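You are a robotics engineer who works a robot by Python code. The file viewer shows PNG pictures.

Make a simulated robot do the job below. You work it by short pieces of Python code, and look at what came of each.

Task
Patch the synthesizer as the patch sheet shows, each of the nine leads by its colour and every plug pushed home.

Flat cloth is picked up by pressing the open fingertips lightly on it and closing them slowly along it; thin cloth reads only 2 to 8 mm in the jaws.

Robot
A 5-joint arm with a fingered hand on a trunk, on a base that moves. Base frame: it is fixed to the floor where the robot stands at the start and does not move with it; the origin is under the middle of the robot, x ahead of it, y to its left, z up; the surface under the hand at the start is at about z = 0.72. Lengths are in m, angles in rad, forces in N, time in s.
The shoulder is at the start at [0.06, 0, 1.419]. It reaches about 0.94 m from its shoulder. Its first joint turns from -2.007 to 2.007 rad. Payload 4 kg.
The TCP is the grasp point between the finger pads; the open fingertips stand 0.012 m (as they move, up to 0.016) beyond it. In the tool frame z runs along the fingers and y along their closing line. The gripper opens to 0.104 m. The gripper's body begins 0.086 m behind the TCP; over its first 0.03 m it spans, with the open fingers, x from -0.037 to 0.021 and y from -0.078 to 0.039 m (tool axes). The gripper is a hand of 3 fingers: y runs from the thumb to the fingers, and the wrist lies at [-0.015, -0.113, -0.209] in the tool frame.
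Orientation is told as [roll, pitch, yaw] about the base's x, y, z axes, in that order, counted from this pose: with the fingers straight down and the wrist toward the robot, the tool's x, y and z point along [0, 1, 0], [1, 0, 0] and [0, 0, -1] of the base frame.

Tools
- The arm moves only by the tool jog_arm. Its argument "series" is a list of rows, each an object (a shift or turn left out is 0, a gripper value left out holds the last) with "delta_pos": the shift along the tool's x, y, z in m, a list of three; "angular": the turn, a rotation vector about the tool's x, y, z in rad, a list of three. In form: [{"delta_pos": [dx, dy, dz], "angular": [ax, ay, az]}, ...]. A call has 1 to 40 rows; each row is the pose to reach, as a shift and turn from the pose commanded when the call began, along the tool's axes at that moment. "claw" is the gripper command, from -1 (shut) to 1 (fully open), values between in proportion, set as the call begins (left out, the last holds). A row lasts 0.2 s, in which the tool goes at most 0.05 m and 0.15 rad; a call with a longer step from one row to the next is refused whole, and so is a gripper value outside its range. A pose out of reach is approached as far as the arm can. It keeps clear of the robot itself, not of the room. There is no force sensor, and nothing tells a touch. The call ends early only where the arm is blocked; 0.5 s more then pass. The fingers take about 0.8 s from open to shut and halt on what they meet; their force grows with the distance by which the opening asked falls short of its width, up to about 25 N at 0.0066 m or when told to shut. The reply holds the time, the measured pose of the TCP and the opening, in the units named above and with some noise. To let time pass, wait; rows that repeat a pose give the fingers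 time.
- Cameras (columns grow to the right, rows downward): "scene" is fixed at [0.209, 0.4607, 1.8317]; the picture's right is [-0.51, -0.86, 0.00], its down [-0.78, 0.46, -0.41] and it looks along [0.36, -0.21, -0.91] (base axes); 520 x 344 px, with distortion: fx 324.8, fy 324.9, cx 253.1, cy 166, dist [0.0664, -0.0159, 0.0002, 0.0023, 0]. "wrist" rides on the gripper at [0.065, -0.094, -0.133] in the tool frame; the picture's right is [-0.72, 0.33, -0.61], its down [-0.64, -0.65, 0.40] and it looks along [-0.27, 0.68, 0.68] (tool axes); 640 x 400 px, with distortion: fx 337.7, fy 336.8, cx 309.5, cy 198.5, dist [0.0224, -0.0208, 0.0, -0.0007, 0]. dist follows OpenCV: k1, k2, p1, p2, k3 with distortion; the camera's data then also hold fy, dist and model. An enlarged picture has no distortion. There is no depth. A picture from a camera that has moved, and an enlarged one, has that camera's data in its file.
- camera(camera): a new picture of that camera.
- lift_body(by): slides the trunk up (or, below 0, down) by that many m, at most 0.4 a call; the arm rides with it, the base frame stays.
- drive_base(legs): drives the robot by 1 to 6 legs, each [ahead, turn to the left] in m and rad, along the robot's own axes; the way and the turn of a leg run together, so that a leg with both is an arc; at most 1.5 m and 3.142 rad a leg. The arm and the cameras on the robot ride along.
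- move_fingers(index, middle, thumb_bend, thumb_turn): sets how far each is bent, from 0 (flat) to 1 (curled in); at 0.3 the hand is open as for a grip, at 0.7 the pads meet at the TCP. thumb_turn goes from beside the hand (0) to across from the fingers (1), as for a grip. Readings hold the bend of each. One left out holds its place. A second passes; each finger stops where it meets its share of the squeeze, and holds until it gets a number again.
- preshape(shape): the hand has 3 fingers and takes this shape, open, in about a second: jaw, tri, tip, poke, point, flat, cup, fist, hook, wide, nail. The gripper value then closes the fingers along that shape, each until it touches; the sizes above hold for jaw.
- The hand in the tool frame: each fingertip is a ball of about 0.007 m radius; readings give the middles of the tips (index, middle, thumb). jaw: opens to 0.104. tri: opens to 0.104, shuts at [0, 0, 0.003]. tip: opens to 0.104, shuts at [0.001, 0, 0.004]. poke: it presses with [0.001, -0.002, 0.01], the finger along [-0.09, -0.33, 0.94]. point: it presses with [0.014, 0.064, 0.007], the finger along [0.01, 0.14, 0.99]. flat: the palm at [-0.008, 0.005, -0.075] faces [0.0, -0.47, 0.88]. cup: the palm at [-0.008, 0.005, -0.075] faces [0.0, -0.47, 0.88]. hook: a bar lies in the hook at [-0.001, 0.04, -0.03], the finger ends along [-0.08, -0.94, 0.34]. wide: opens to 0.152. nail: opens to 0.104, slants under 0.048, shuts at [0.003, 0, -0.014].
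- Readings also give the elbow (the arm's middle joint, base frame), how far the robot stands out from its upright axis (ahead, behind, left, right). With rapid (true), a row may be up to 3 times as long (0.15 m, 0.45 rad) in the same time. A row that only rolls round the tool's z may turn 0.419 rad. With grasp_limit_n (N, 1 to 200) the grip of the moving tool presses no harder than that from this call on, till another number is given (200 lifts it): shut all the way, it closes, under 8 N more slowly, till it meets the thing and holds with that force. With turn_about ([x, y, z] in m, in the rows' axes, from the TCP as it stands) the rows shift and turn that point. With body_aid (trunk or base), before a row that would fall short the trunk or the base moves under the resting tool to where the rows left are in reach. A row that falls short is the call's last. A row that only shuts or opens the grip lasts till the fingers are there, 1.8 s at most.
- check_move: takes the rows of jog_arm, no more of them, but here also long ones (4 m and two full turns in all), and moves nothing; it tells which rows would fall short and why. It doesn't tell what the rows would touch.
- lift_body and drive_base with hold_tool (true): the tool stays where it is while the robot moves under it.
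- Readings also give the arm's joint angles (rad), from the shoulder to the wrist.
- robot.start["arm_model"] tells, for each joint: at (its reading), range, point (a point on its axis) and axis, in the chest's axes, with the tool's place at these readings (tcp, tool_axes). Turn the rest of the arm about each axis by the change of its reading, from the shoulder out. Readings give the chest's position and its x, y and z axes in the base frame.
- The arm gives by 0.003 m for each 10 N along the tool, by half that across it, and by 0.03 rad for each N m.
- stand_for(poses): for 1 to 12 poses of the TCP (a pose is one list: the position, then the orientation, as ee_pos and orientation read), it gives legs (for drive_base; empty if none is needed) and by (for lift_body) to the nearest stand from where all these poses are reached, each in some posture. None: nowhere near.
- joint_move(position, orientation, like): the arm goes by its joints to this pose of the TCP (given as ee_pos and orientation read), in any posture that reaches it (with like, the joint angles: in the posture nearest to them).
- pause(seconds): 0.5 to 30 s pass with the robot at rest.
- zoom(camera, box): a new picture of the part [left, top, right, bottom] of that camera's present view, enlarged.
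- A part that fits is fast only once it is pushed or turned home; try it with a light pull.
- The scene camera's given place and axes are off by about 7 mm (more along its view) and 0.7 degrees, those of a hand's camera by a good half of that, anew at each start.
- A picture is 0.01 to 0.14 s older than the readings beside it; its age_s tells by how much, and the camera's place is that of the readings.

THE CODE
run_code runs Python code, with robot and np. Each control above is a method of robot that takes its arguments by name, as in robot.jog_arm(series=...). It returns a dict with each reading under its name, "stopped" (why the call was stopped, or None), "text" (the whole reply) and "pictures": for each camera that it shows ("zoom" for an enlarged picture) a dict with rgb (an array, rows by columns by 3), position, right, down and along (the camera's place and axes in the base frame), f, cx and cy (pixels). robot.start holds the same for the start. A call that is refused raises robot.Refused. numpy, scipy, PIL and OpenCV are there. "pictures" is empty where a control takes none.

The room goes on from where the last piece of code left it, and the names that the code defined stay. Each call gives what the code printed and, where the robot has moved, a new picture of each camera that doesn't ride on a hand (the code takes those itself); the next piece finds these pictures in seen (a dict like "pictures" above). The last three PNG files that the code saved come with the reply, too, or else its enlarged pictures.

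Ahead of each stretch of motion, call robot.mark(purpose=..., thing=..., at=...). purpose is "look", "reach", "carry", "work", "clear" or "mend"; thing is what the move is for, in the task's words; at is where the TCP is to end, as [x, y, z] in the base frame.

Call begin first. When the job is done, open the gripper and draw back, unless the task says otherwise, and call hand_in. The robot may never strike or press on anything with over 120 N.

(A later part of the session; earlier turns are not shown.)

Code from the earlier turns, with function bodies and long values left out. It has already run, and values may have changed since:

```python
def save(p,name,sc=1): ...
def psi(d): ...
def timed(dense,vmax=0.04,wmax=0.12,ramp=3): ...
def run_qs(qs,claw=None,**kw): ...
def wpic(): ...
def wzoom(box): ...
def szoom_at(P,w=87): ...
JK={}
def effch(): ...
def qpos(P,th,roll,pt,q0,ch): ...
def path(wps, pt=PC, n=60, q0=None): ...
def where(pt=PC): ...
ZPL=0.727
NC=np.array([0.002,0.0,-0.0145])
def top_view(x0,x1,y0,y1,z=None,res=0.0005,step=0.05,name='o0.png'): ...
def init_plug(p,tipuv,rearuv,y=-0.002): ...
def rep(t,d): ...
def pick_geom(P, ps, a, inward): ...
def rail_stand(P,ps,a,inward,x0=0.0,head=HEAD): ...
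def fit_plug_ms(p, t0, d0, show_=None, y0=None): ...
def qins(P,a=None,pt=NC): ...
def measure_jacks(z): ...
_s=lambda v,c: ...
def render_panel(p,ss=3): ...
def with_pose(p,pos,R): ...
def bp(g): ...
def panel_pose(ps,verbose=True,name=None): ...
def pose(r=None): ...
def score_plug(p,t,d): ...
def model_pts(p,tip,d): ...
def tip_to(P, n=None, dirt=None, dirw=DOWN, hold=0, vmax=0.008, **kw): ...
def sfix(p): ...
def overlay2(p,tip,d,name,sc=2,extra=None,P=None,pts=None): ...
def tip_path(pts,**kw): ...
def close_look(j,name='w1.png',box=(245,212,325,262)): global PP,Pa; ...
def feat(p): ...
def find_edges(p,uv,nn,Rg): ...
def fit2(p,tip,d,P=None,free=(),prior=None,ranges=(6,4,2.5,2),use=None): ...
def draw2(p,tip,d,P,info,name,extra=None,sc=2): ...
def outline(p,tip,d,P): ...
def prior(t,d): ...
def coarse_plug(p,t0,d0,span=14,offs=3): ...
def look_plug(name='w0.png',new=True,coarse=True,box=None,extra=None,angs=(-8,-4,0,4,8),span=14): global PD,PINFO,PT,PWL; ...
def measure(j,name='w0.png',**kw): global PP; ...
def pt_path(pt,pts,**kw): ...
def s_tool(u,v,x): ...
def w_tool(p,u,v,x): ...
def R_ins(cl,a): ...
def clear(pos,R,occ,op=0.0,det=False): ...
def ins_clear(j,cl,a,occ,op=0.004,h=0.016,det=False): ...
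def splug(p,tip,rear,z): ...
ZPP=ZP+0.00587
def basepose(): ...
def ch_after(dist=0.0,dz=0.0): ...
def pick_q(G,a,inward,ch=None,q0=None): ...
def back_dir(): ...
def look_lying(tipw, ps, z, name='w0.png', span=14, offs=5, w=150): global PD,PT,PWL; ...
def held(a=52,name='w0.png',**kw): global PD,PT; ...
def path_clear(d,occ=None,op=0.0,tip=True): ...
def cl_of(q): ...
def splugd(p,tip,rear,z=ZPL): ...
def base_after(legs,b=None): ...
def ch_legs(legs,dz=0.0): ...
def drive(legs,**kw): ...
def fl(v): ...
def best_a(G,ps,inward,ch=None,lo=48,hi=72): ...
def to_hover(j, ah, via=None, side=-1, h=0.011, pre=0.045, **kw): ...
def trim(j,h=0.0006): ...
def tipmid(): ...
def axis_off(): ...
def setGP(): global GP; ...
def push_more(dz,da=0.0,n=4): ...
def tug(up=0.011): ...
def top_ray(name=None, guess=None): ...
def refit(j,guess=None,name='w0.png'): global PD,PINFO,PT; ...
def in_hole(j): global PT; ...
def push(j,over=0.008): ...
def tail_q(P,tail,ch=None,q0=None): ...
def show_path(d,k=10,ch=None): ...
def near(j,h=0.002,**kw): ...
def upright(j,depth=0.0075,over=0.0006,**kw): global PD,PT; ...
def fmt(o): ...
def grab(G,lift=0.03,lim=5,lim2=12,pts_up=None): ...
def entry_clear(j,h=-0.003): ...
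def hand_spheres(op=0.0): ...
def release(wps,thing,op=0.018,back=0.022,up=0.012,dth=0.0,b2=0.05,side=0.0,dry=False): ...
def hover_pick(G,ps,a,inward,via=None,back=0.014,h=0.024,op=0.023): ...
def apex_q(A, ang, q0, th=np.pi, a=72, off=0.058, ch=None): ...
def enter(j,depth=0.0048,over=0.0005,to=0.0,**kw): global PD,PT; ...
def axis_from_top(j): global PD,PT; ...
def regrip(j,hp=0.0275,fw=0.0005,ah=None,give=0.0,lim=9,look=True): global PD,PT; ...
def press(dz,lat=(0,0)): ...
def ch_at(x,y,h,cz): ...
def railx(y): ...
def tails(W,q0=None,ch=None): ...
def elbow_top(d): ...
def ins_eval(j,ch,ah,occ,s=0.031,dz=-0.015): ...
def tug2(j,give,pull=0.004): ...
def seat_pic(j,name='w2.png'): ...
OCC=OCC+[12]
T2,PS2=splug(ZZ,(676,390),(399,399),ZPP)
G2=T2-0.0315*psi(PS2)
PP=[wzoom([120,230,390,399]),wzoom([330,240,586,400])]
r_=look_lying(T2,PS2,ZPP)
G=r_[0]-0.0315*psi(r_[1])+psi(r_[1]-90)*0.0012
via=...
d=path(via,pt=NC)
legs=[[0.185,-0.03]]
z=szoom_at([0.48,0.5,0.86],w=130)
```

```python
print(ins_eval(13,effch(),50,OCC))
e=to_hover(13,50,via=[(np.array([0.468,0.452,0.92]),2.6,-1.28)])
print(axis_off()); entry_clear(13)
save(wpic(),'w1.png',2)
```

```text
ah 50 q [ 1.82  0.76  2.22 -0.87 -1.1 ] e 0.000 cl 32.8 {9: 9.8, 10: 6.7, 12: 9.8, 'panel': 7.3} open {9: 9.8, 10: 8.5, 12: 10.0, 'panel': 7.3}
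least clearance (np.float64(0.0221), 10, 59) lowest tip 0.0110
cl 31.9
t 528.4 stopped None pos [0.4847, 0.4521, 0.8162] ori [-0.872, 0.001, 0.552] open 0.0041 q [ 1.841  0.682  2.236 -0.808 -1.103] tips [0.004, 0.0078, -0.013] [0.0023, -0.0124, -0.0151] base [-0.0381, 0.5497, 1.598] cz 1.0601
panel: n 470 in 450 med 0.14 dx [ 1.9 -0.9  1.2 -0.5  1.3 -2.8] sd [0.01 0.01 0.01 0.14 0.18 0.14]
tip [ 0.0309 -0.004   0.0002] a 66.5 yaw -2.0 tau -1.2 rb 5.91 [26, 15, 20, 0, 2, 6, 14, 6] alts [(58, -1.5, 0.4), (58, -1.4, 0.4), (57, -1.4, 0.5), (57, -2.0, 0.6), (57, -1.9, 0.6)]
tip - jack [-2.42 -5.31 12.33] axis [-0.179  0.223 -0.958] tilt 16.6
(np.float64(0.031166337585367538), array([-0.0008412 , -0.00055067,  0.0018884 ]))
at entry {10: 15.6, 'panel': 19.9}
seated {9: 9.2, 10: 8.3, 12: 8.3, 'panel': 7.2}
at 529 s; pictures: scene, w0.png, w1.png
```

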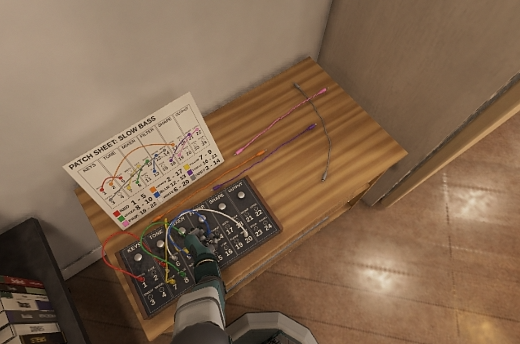

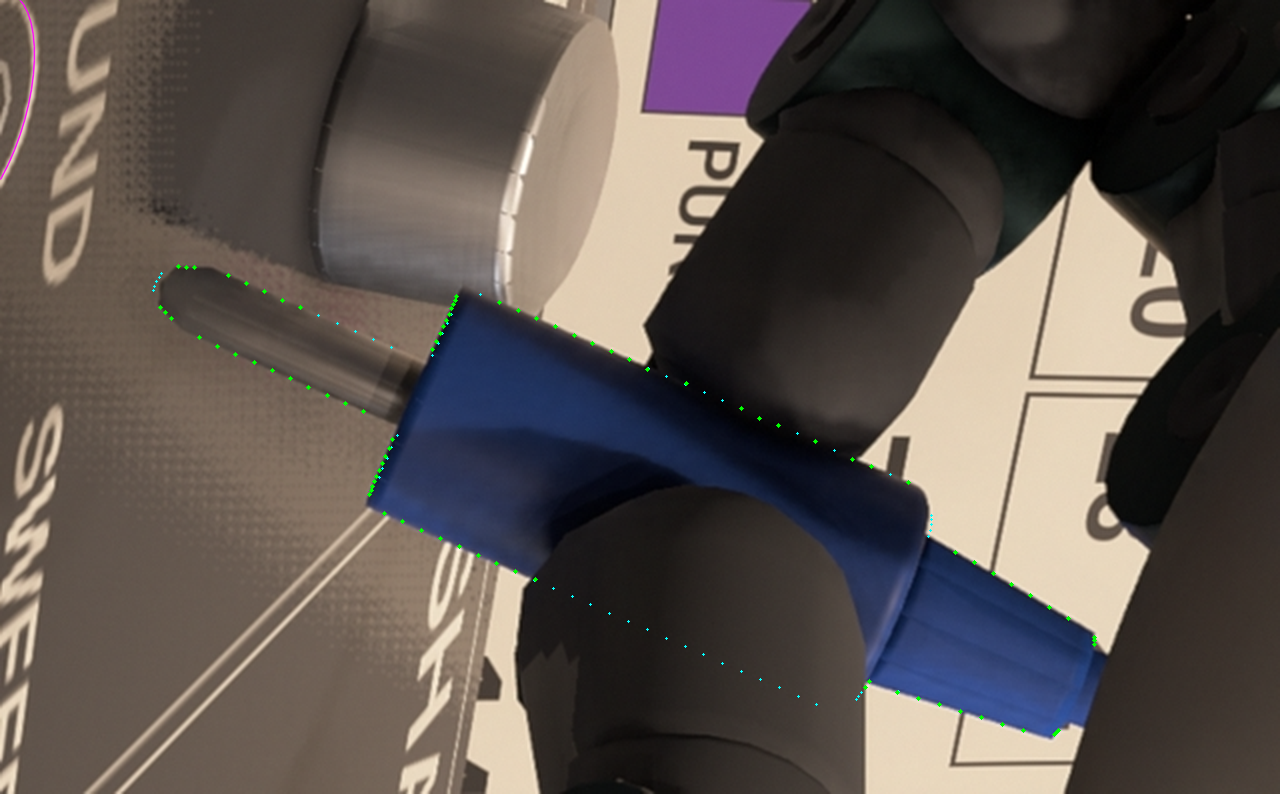

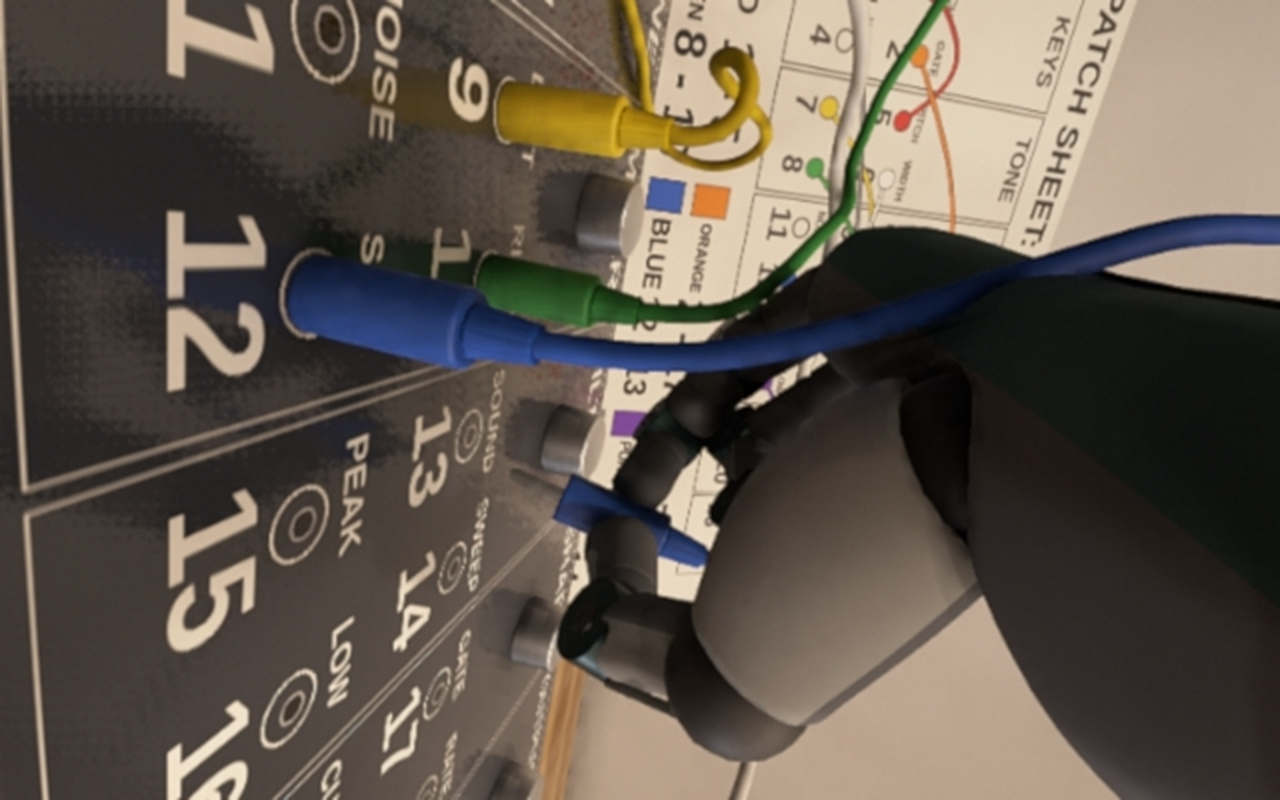

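```python
e=near(13)
if np.hypot(*e[:2])>0.0008: e=trim(13)
```

```text
t 529.8 stopped None pos [0.4862, 0.4605, 0.8073] ori [-0.868, 0.001, 0.563] open 0.0041 q [ 1.829  0.712  2.225 -0.826 -1.1  ] tips [0.004, 0.0078, -0.013] [0.0023, -0.0124, -0.0151] base [-0.0381, 0.5497, 1.598] cz 1.0601
panel: n 455 in 422 med 0.15 dx [ 2.3 -1.   1.1 -2.1  1.7 -3.5] sd [0.01 0.01 0.01 0.13 0.18 0.15]
tip [ 0.0314 -0.0049 -0.0011] a 68.7 yaw -3.4 tau 1.4 rb 5.88 [24, 19, 20, 0, 2, 6, 14, 6] alts [(56, 0.9, 0.1), (56, 1.3, 0.0), (55, -1.1, 2.0), (55, -1.3, 2.1), (54, -1.4, 2.2)]
tip - jack [-1.89  1.84  2.95] axis [-0.222  0.242 -0.945] tilt 19.2
(np.float64(0.031074202200543306), array([-0.00069793, -0.00072894,  0.00166993]))
t 530.6 stopped None pos [0.4883, 0.4571, 0.8039] ori [-0.87, 0.0, 0.559] open 0.0041 q [ 1.831  0.721  2.217 -0.826 -1.101] tips [0.004, 0.0078, -0.013] [0.0023, -0.0124, -0.0151] base [-0.0381, 0.5497, 1.598] cz 1.0601
panel: n 427 in 403 med 0.16 dx [ 2.7 -0.5  0.6 -1.8  3.3 -1.8] sd [0.01 0.01 0.01 0.14 0.18 0.15]
tip [ 0.0308 -0.0037  0.0003] a 66.9 yaw -1.8 tau -0.8 rb 5.92 [24, 18, 20, 0, 1, 11, 14, 6] alts [(61, -0.7, -0.0), (61, 0.9, -1.3), (59, 1.2, -1.2)]
tip - jack [ 1.57 -0.53  0.18] axis [-0.183  0.231 -0.955] tilt 17.2
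at 531 s; pictures: scene, w0.png
```

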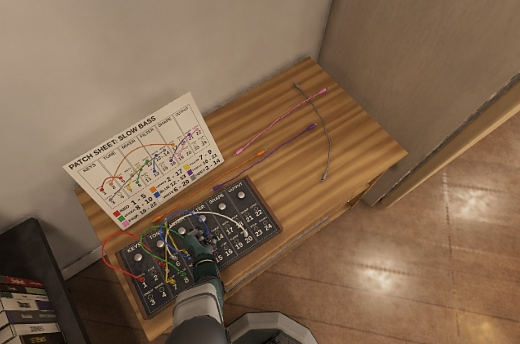

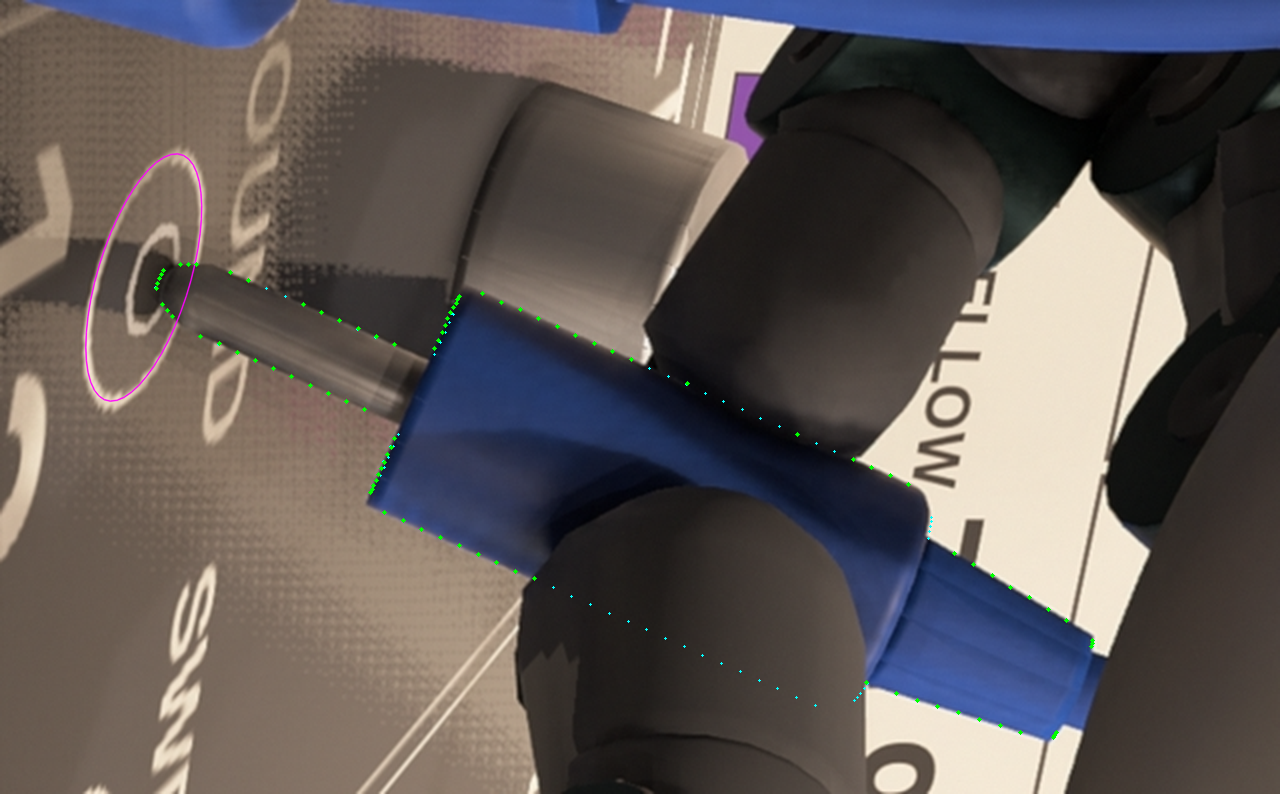

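```python
PT=np.array([0.0310,-0.0041,-0.0001]); print(np.round((where(PT)-JK[13])*1e3,2))
robot.mark(purpose='work',thing="blue plug into jack 13",at=fl(pose()[0]+[0,0,-0.016]))
e=enter(13,depth=0.0052)
```

```text
[ 0.98 -0.39  0.31]
t 532.2 stopped None pos [0.4808, 0.4664, 0.8001] ori [-0.867, -0.004, 0.571] open 0.0031 q [ 1.819  0.724  2.239 -0.852 -1.096] tips [0.004, 0.0078, -0.013] [0.0022, -0.0122, -0.014] base [-0.0381, 0.5497, 1.598] cz 1.0602
panel: n 385 in 378 med 0.16 dx [ 2.4  0.7  1.1 -1.3  1.1 -1.4] sd [0.02 0.01 0.01 0.15 0.2  0.18]
tip [ 0.0254 -0.0041  0.0073] a 52.0 yaw -3.0 tau -12.2 rb 5.91 [21, 16, 20, 0, 8, 4, 14, 3] alts [(57, -12.2, 0.3), (56, -12.2, 0.3), (56, -12.2, 0.2), (56, -12.1, 0.3), (38, -23.2, 6.1)]
tip - jack [-0.5   0.15 -3.54] axis [-0.065  0.007 -0.998] tilt 3.7
pinch-jack [ 0.2  0.7 26.7] (np.float64(0.03043559107607342), array([-0.00166662, -0.00024327,  0.00211019]))
at 533 s; pictures: scene, w0.png
```

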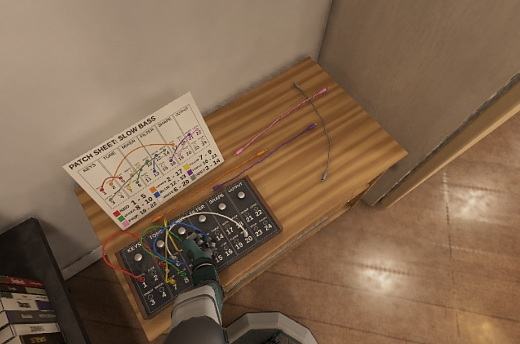

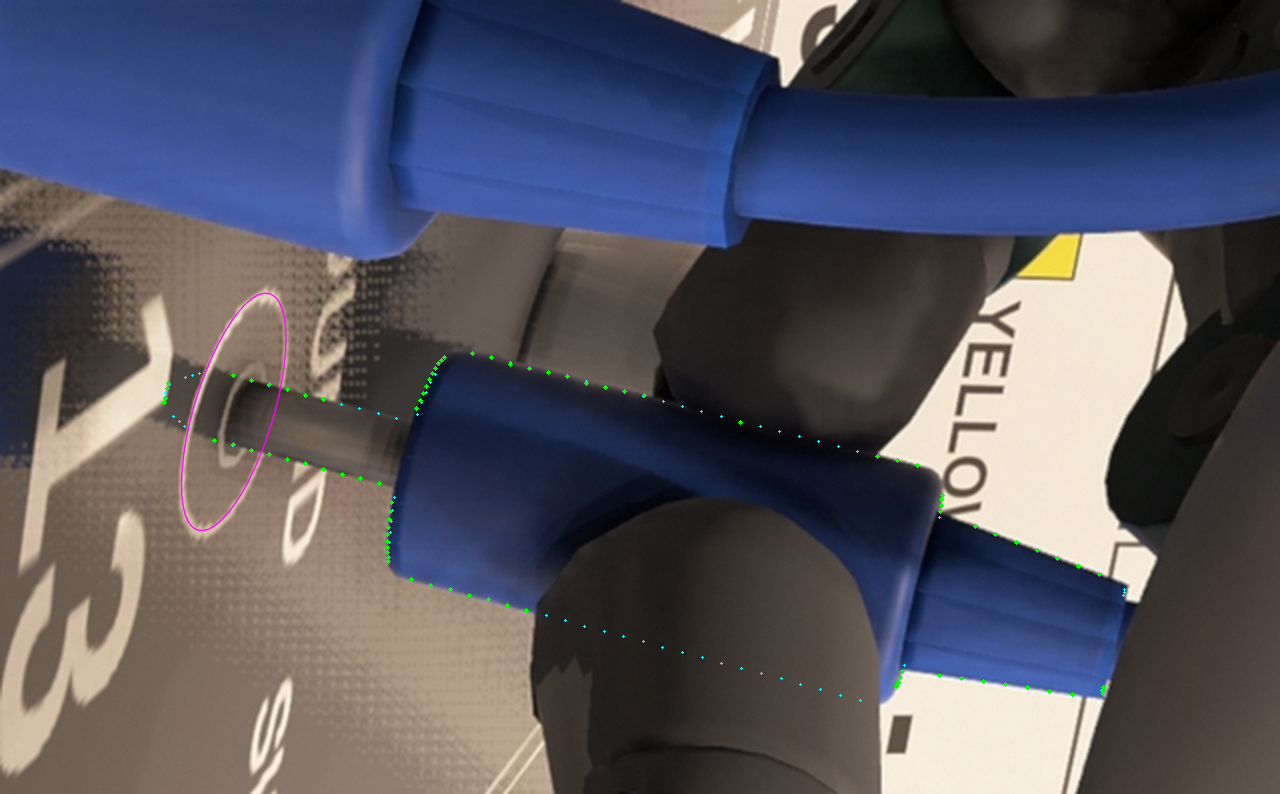

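```python
push(13,over=0.008)
seat_pic(13)
```

```text
fit off by [-0.4  0.1] (np.float64(0.030408546396542568), array([-1.86357838e-03,  1.74886567e-05,  2.38458680e-03]))
t 534.3 stopped None pos [0.4802, 0.4681, 0.789] ori [-0.866, -0.002, 0.568] open 0.0031 q [ 1.819  0.761  2.229 -0.874 -1.093] tips [0.0029, 0.0076, -0.0128] [0.0008, -0.0115, -0.0147] base [-0.0381, 0.5498, 1.598] cz 1.0598
pinch height 15.7 give 7.3
at 534 s; pictures: scene, w0.png, w2.png
```

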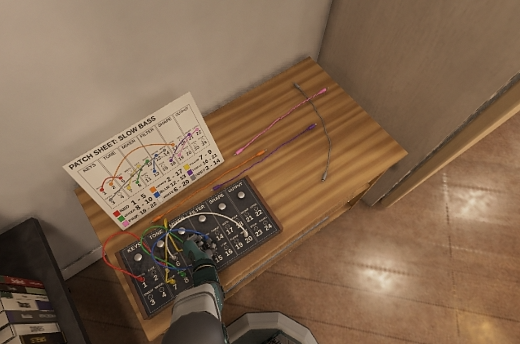

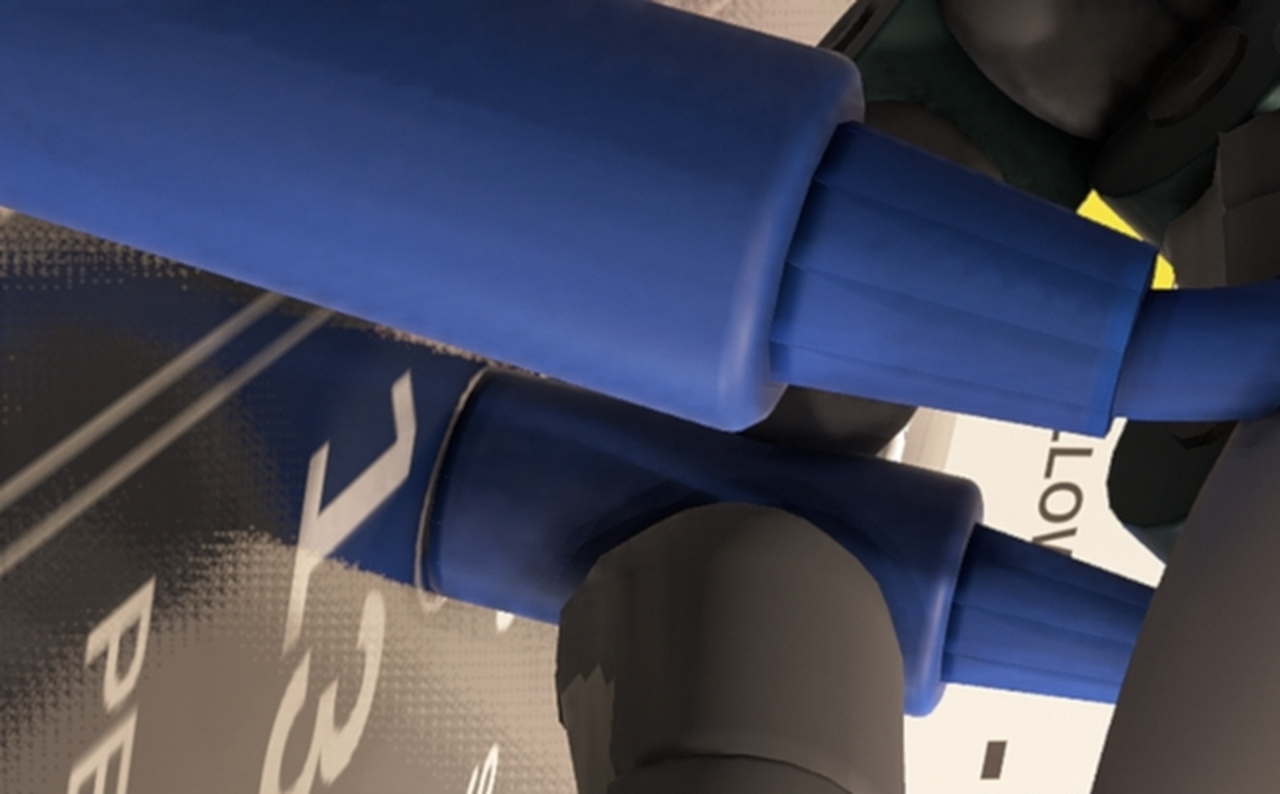

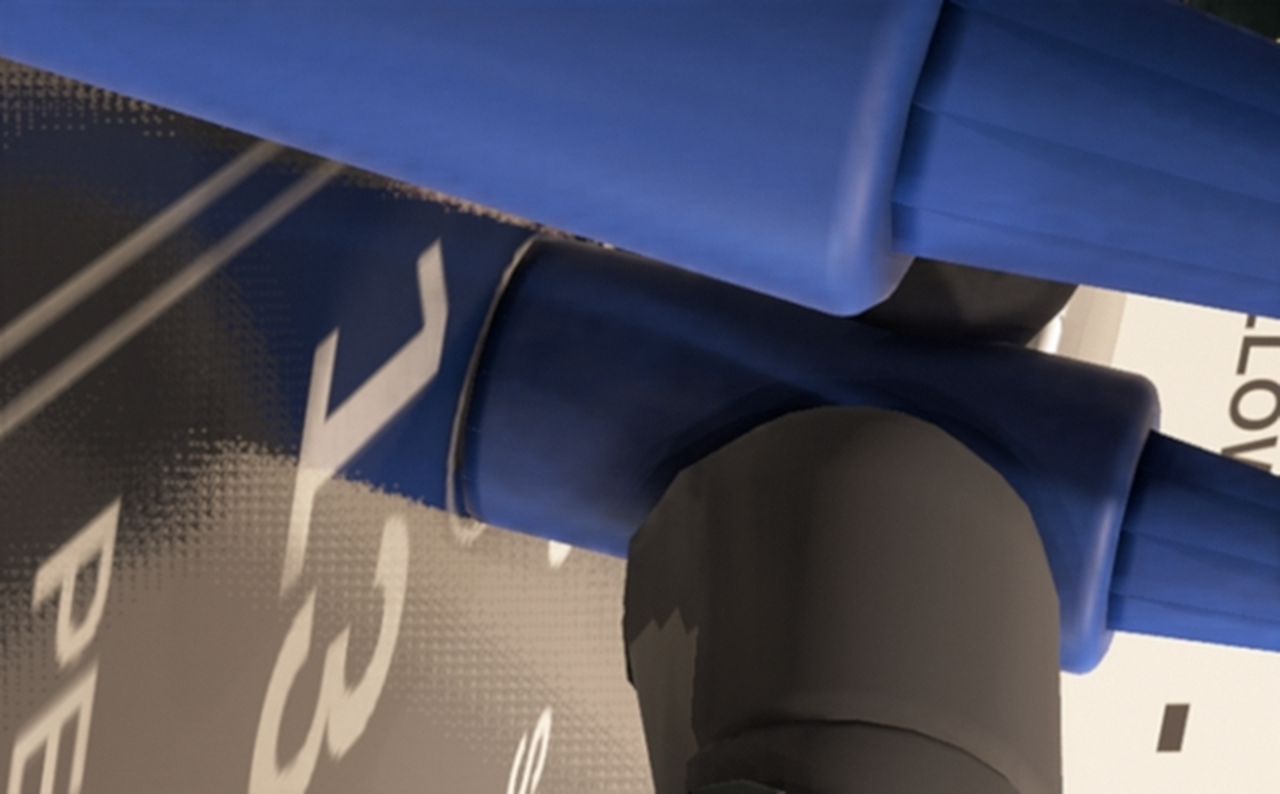

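```python
tug2(13,0.007)
OCC=OCC+[13]
top_view(0.34,0.92,-0.34,0.44,res=0.0006)
```

```text
t 535.6 stopped None pos [0.4805, 0.466, 0.7935] ori [-0.868, 0.003, 0.572] open 0.0033 q [ 1.819  0.745  2.239 -0.871 -1.103] tips [0.0037, 0.0088, -0.0122] [0.0031, -0.0134, -0.0138] base [-0.0381, 0.5498, 1.598] cz 1.06
rose 4.5 mm
at 536 s; pictures: scene, w2.png, o0.png
```

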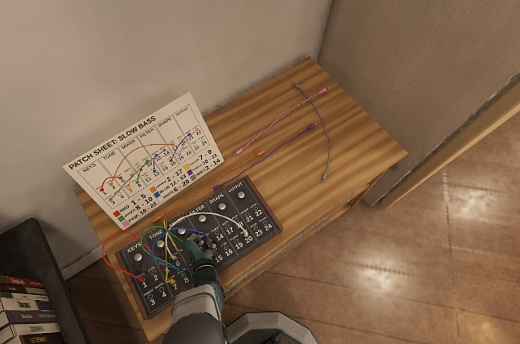

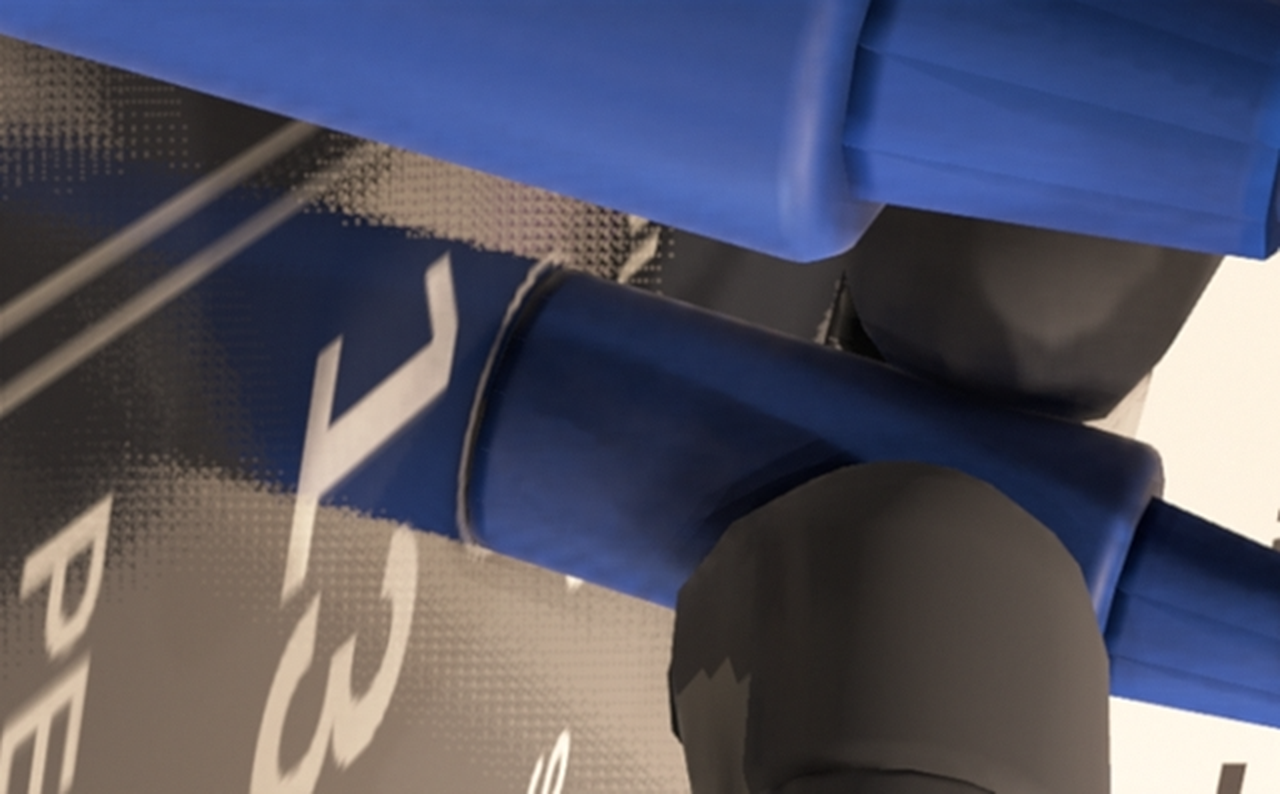

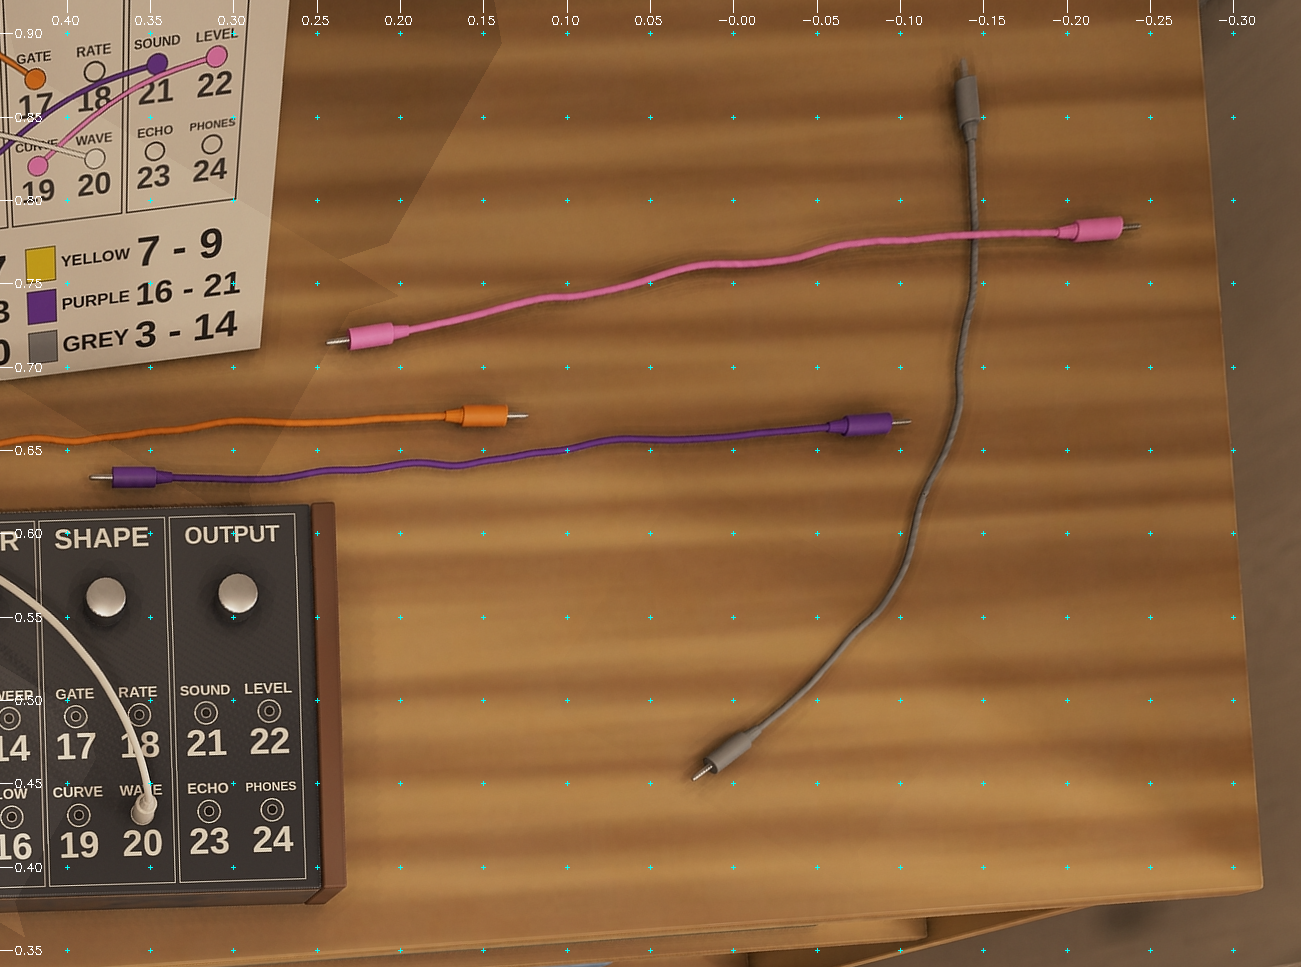

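```python
wps=[(np.array([0.44,0.47,0.93]),2.7,-1.15),(np.array([0.425,0.455,0.99]),np.pi,-0.9)]
for b,u,b2 in ((0.014,0.018,0.035),(0.010,0.02,0.03),(0.008,0.02,0.022)):
    release(wps,'x',back=b,up=u,b2=b2,dry=True)
release(wps,"blue plug in jack 13",back=0.008,up=0.02,b2=0.024)
save(wpic(),'w1.png',2)
z=szoom_at([0.67,0.148,ZPL],w=50); save(z,'s0.png',2); ZZ=z
```

```text
least room {9: 11.3, 10: 2.8, 12: 11.9, 13: -1.2, 'panel': 12.0}
least room {9: 11.3, 10: 7.7, 12: 11.9, 13: -1.2, 'panel': 12.0}
least room {9: 11.3, 10: 9.9, 12: 11.9, 13: -1.2, 'panel': 12.0}
least room {9: 11.3, 10: 9.8, 12: 11.9, 13: -1.2, 'panel': 12.0}
t 539.6 stopped None pos [0.4176, 0.4486, 0.9773] ori [-0.006, 0.642, 0.602] open 0.0196 q [ 1.894  0.463  1.602  1.073 -0.899] tips [0.0038, 0.0171, -0.0142] [0.0033, -0.0168, -0.0143] base [-0.0381, 0.5497, 1.598] cz 1.0601
at 540 s; pictures: scene, w1.png, s0.png
```

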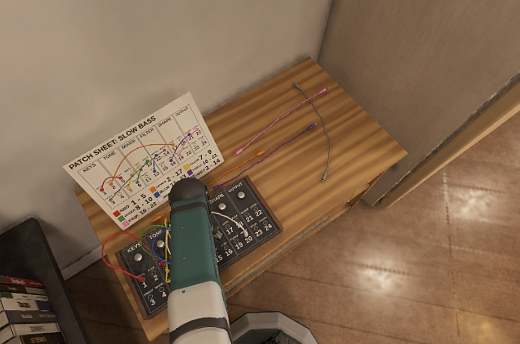

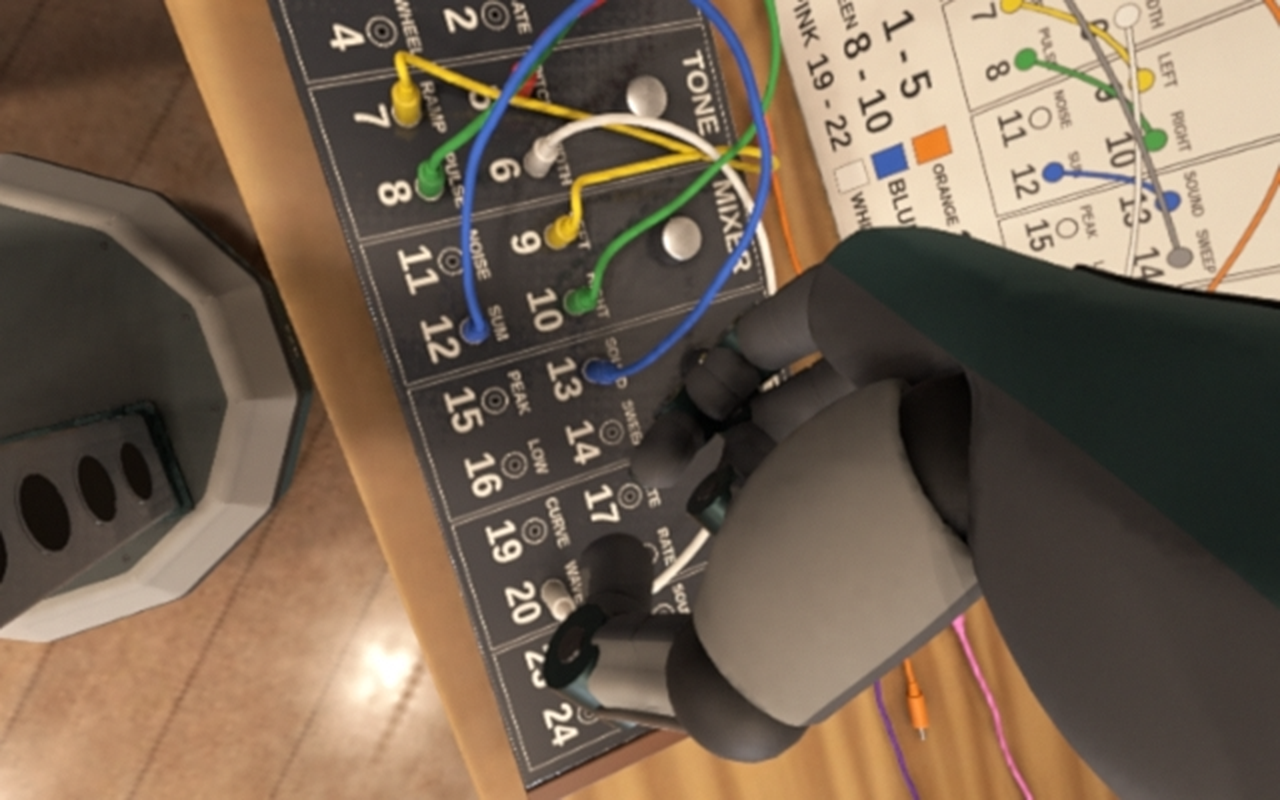

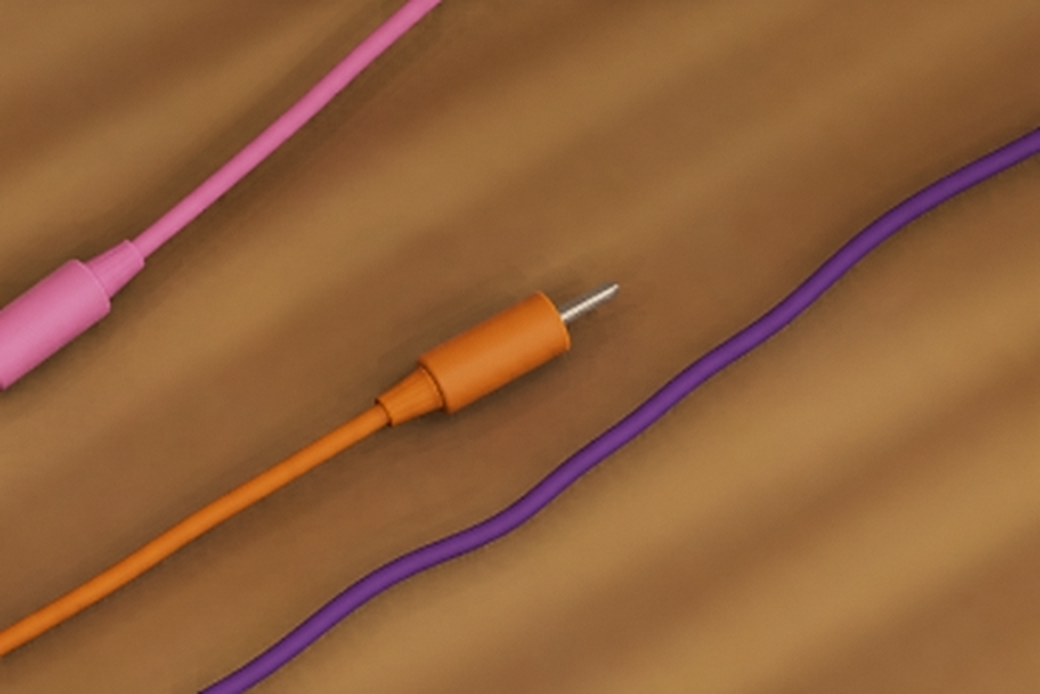

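```python
OT,OPS=splugd(ZZ,(619,286),(382,414)); OG=OT-0.027*psi(OPS); OG[2]=0.7275; print(OG)
legs=[[-0.425,0.025]]; print(base_after(legs),base_after(legs+[[-0.37,0]]))
ch=ch_legs(legs)
for a in (85,90,95):
    q,e,p_=pick_q(OG,a,False,ch); print(a,np.round(q,2),'e %.3f psi %.1f'%(e,p_))
robot.mark(purpose='reach',thing="orange lead's right plug",at=fl(OG))
drive(legs,hold_tool=True)
for a in (85,90,95):
    q,e,p_=pick_q(OG,a,False); print(a,np.round(q,2),'e %.3f psi %.1f'%(e,p_))
```

```text
tip [0.6704 0.1231 0.727 ] psi -90.0 len 0.0505
[0.67042681 0.15008742 0.7275    ]
[-0.02123081  0.125046    1.623     ] [-0.00192422 -0.24444995  1.623     ]
85 [1.7  1.14 1.32 0.04 0.15] e 0.000 psi 79.1
90 [1.69 1.14 1.31 0.05 0.  ] e 0.000 psi 86.0
95 [ 1.69  1.14  1.3   0.05 -0.14] e 0.000 psi 93.0
t 548.6 stopped None pos [0.4182, 0.4512, 0.9776] ori [0.0, 0.643, 0.605] open 0.0196 q [ 1.103  0.565  1.438  1.134 -0.084] tips [0.0038, 0.0171, -0.0142] [0.0033, -0.0168, -0.0143] base [-0.0184, 0.1273, 1.621] cz 1.0604
85 [1.7  1.14 1.32 0.03 0.15] e 0.000 psi 78.8
90 [1.7  1.14 1.3  0.05 0.  ] e 0.000 psi 85.7
95 [ 1.69  1.14  1.3   0.05 -0.14] e 0.000 psi 92.7
at 549 s; pictures: scene
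```

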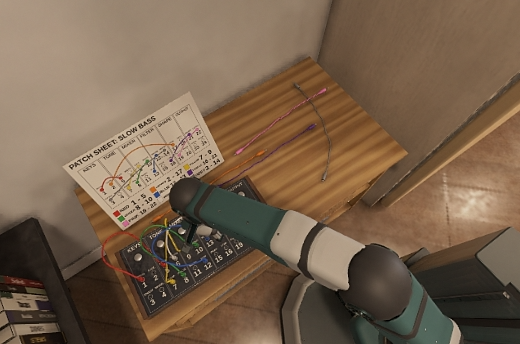

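```python
hover_pick(OG,90,93,False,via=[(np.array([0.56,0.25,0.93]),2.85,-0.09)],back=0.0,h=0.026,op=0.019)
r_=look_lying(OT,OPS,0.727)
save(wpic(),'w1.png',2)
```

```text
least clearance (np.float64(0.0758), 'panel', 59) lowest tip -0.0516
hand psi 89.9
t 552.1 stopped None pos [0.6699, 0.146, 0.7392] ori [-0.053, 0.002, -0.004] open 0.0196 q [ 1.696  1.082  1.328  0.084 -0.087] tips [0.0022, 0.0159, -0.0138] [0.0033, -0.0168, -0.0143] base [-0.0184, 0.1274, 1.621] cz 1.0604
tip [-0.0206 -0.0011  0.0101] a -87.5 yaw 0.1 tau -28.2 rb 5.88 [40, 0, 0, 0, 9, 0, 13, 6] alts [(55, -28.0, -0.1), (55, -27.9, -0.1), (55, -27.6, -0.3), (55, -27.6, -0.2), (54, -27.2, -0.2)]
free fit: centre [0.6687 0.1519 0.7299] psi -90.2 pitch 0.5 | on plane [0.6707 0.1505 0.727 ] psi -89.8
at 552 s; pictures: scene, w0.png, w1.png
```

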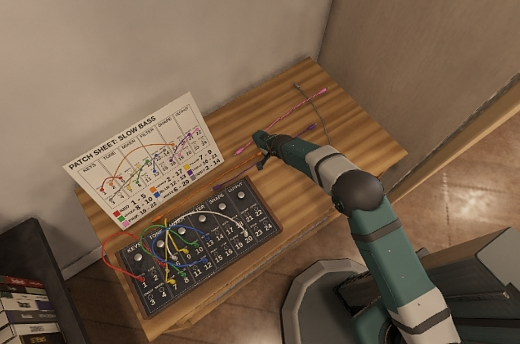

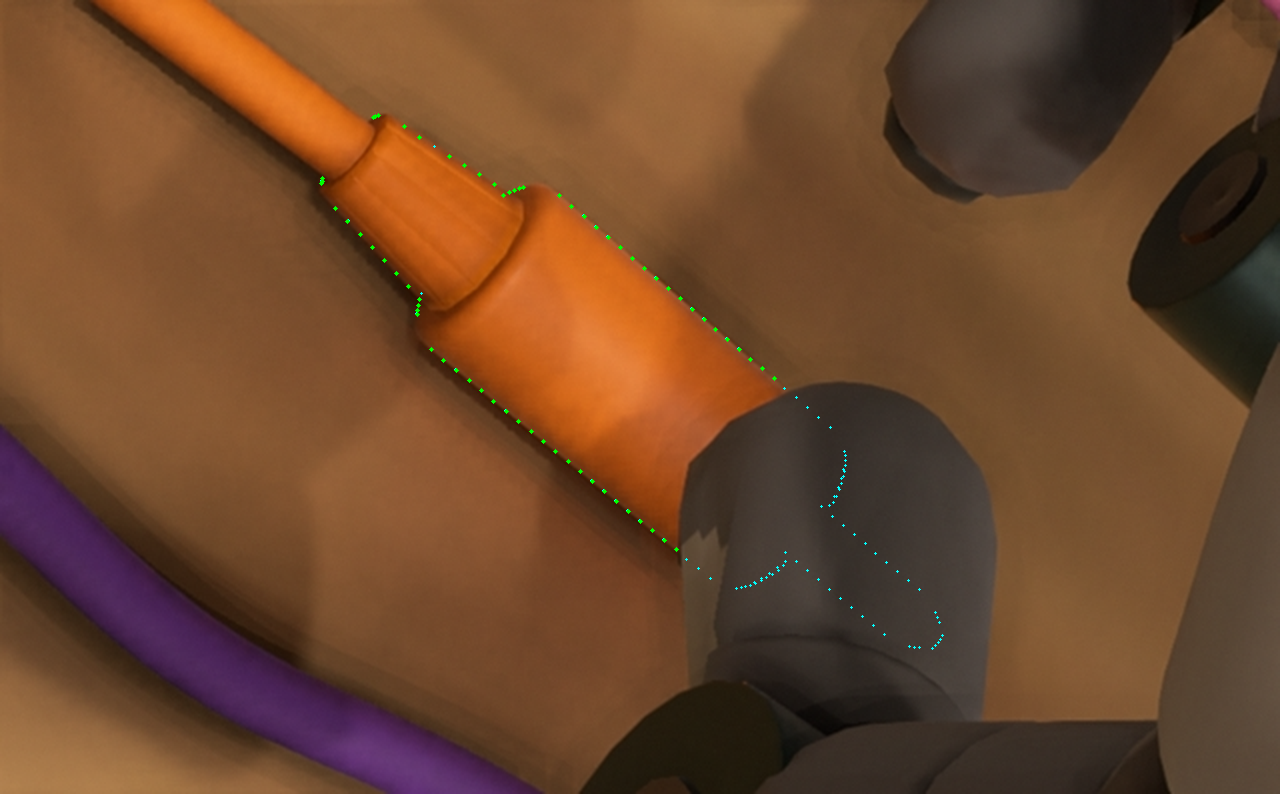

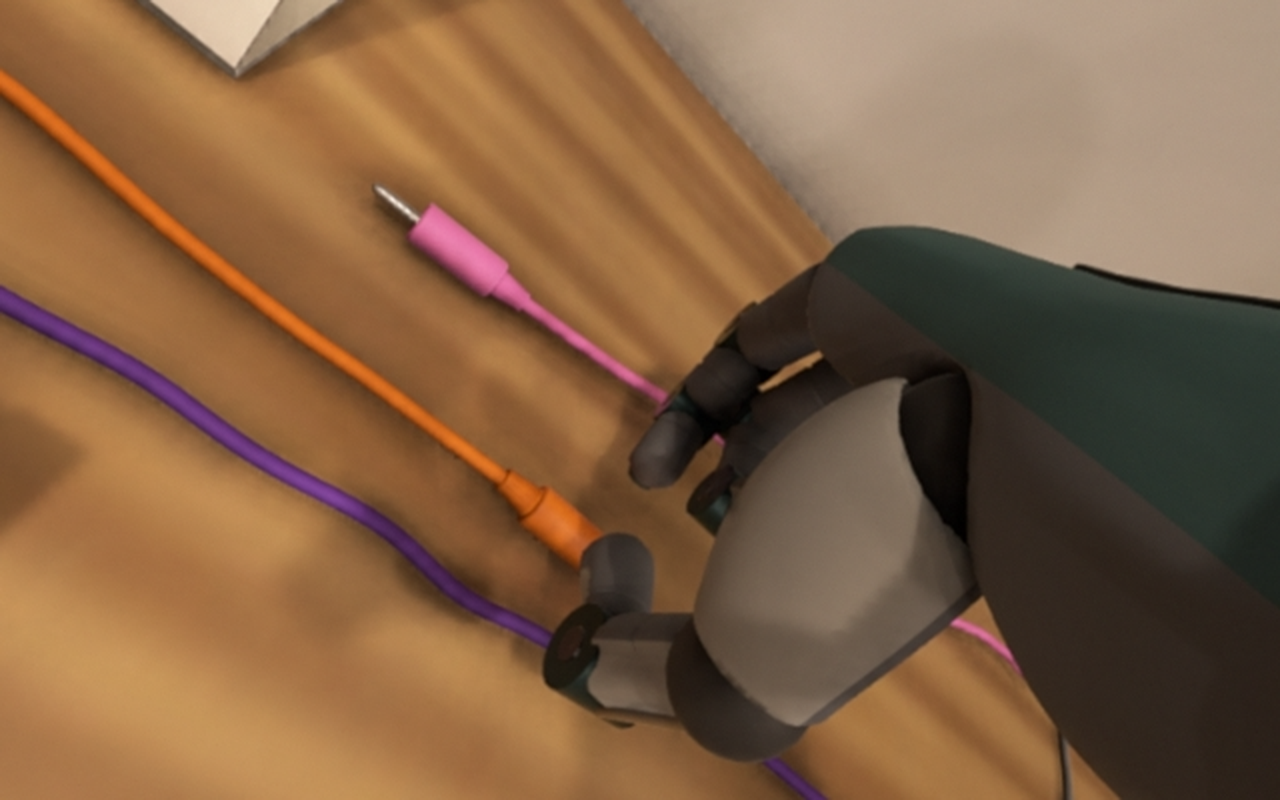

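```python
G=r_[0]-0.027*psi(r_[1])+[0.002,0,0]; G[2]=0.7277; print(G)
grab(G,lift=0.035,lim2=9)
save(wpic(),'w1.png',2)
```

```text
[0.67269358 0.15049691 0.7277    ]
t 553.1 stopped None pos [0.6737, 0.1493, 0.7137] ori [-0.051, 0.001, -0.003] open 0.0195 q [ 1.693  1.141  1.29   0.063 -0.086] tips [0.0022, 0.0159, -0.0138] [0.0038, -0.0182, -0.015] base [-0.0184, 0.1274, 1.621] cz 1.0605
down at [0.6737 0.152  0.7281]
t 554.4 stopped None pos [0.6737, 0.1491, 0.7137] ori [-0.051, 0.001, -0.003] open 0.007 q [ 1.693  1.141  1.29   0.061 -0.084] tips [0.0037, 0.0086, -0.0141] [0.0021, -0.0134, -0.0153] base [-0.0184, 0.1274, 1.621] cz 1.0604
t 555.7 stopped None pos [0.6715, 0.1498, 0.7476] ori [-0.051, 0.001, -0.001] open 0.0058 q [ 1.691  1.061  1.335  0.096 -0.082] tips [0.0045, 0.0079, -0.0124] [0.0027, -0.0131, -0.0163] base [-0.0184, 0.1274, 1.621] cz 1.0604
at 556 s; pictures: scene, w1.png
```

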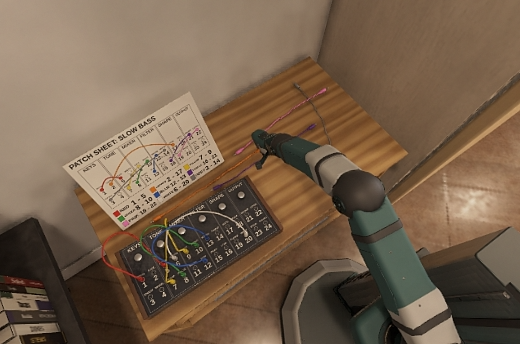

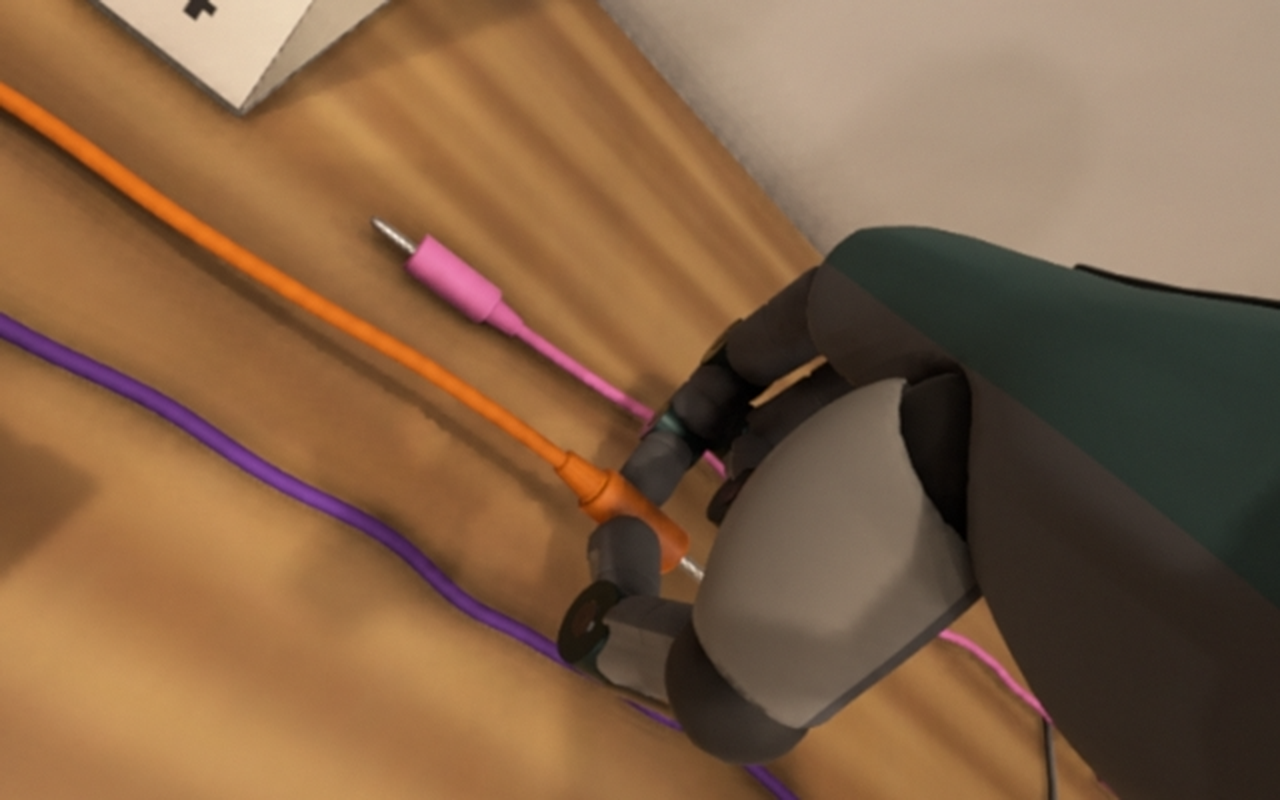

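```python
robot.mark(purpose='work',thing="pull the orange lead out from behind the synthesizer",at=fl(pose()[0]+[0.019,-0.378,0]))
drive([[-0.378,0.0]])
top_view(0.34,0.92,-0.34,0.44,res=0.0006)
save(wpic(),'w1.png',2)
```

```text
t 558.0 stopped None pos [0.6915, -0.2115, 0.7485] ori [-0.049, -0.002, 0.005] open 0.0057 q [ 1.689  1.061  1.335  0.098 -0.082] tips [0.0045, 0.0079, -0.0124] [0.0027, -0.0131, -0.0163] base [-0.0034, -0.2407, 1.631] cz 1.0589
at 558 s; pictures: scene, o0.png, w1.png
```

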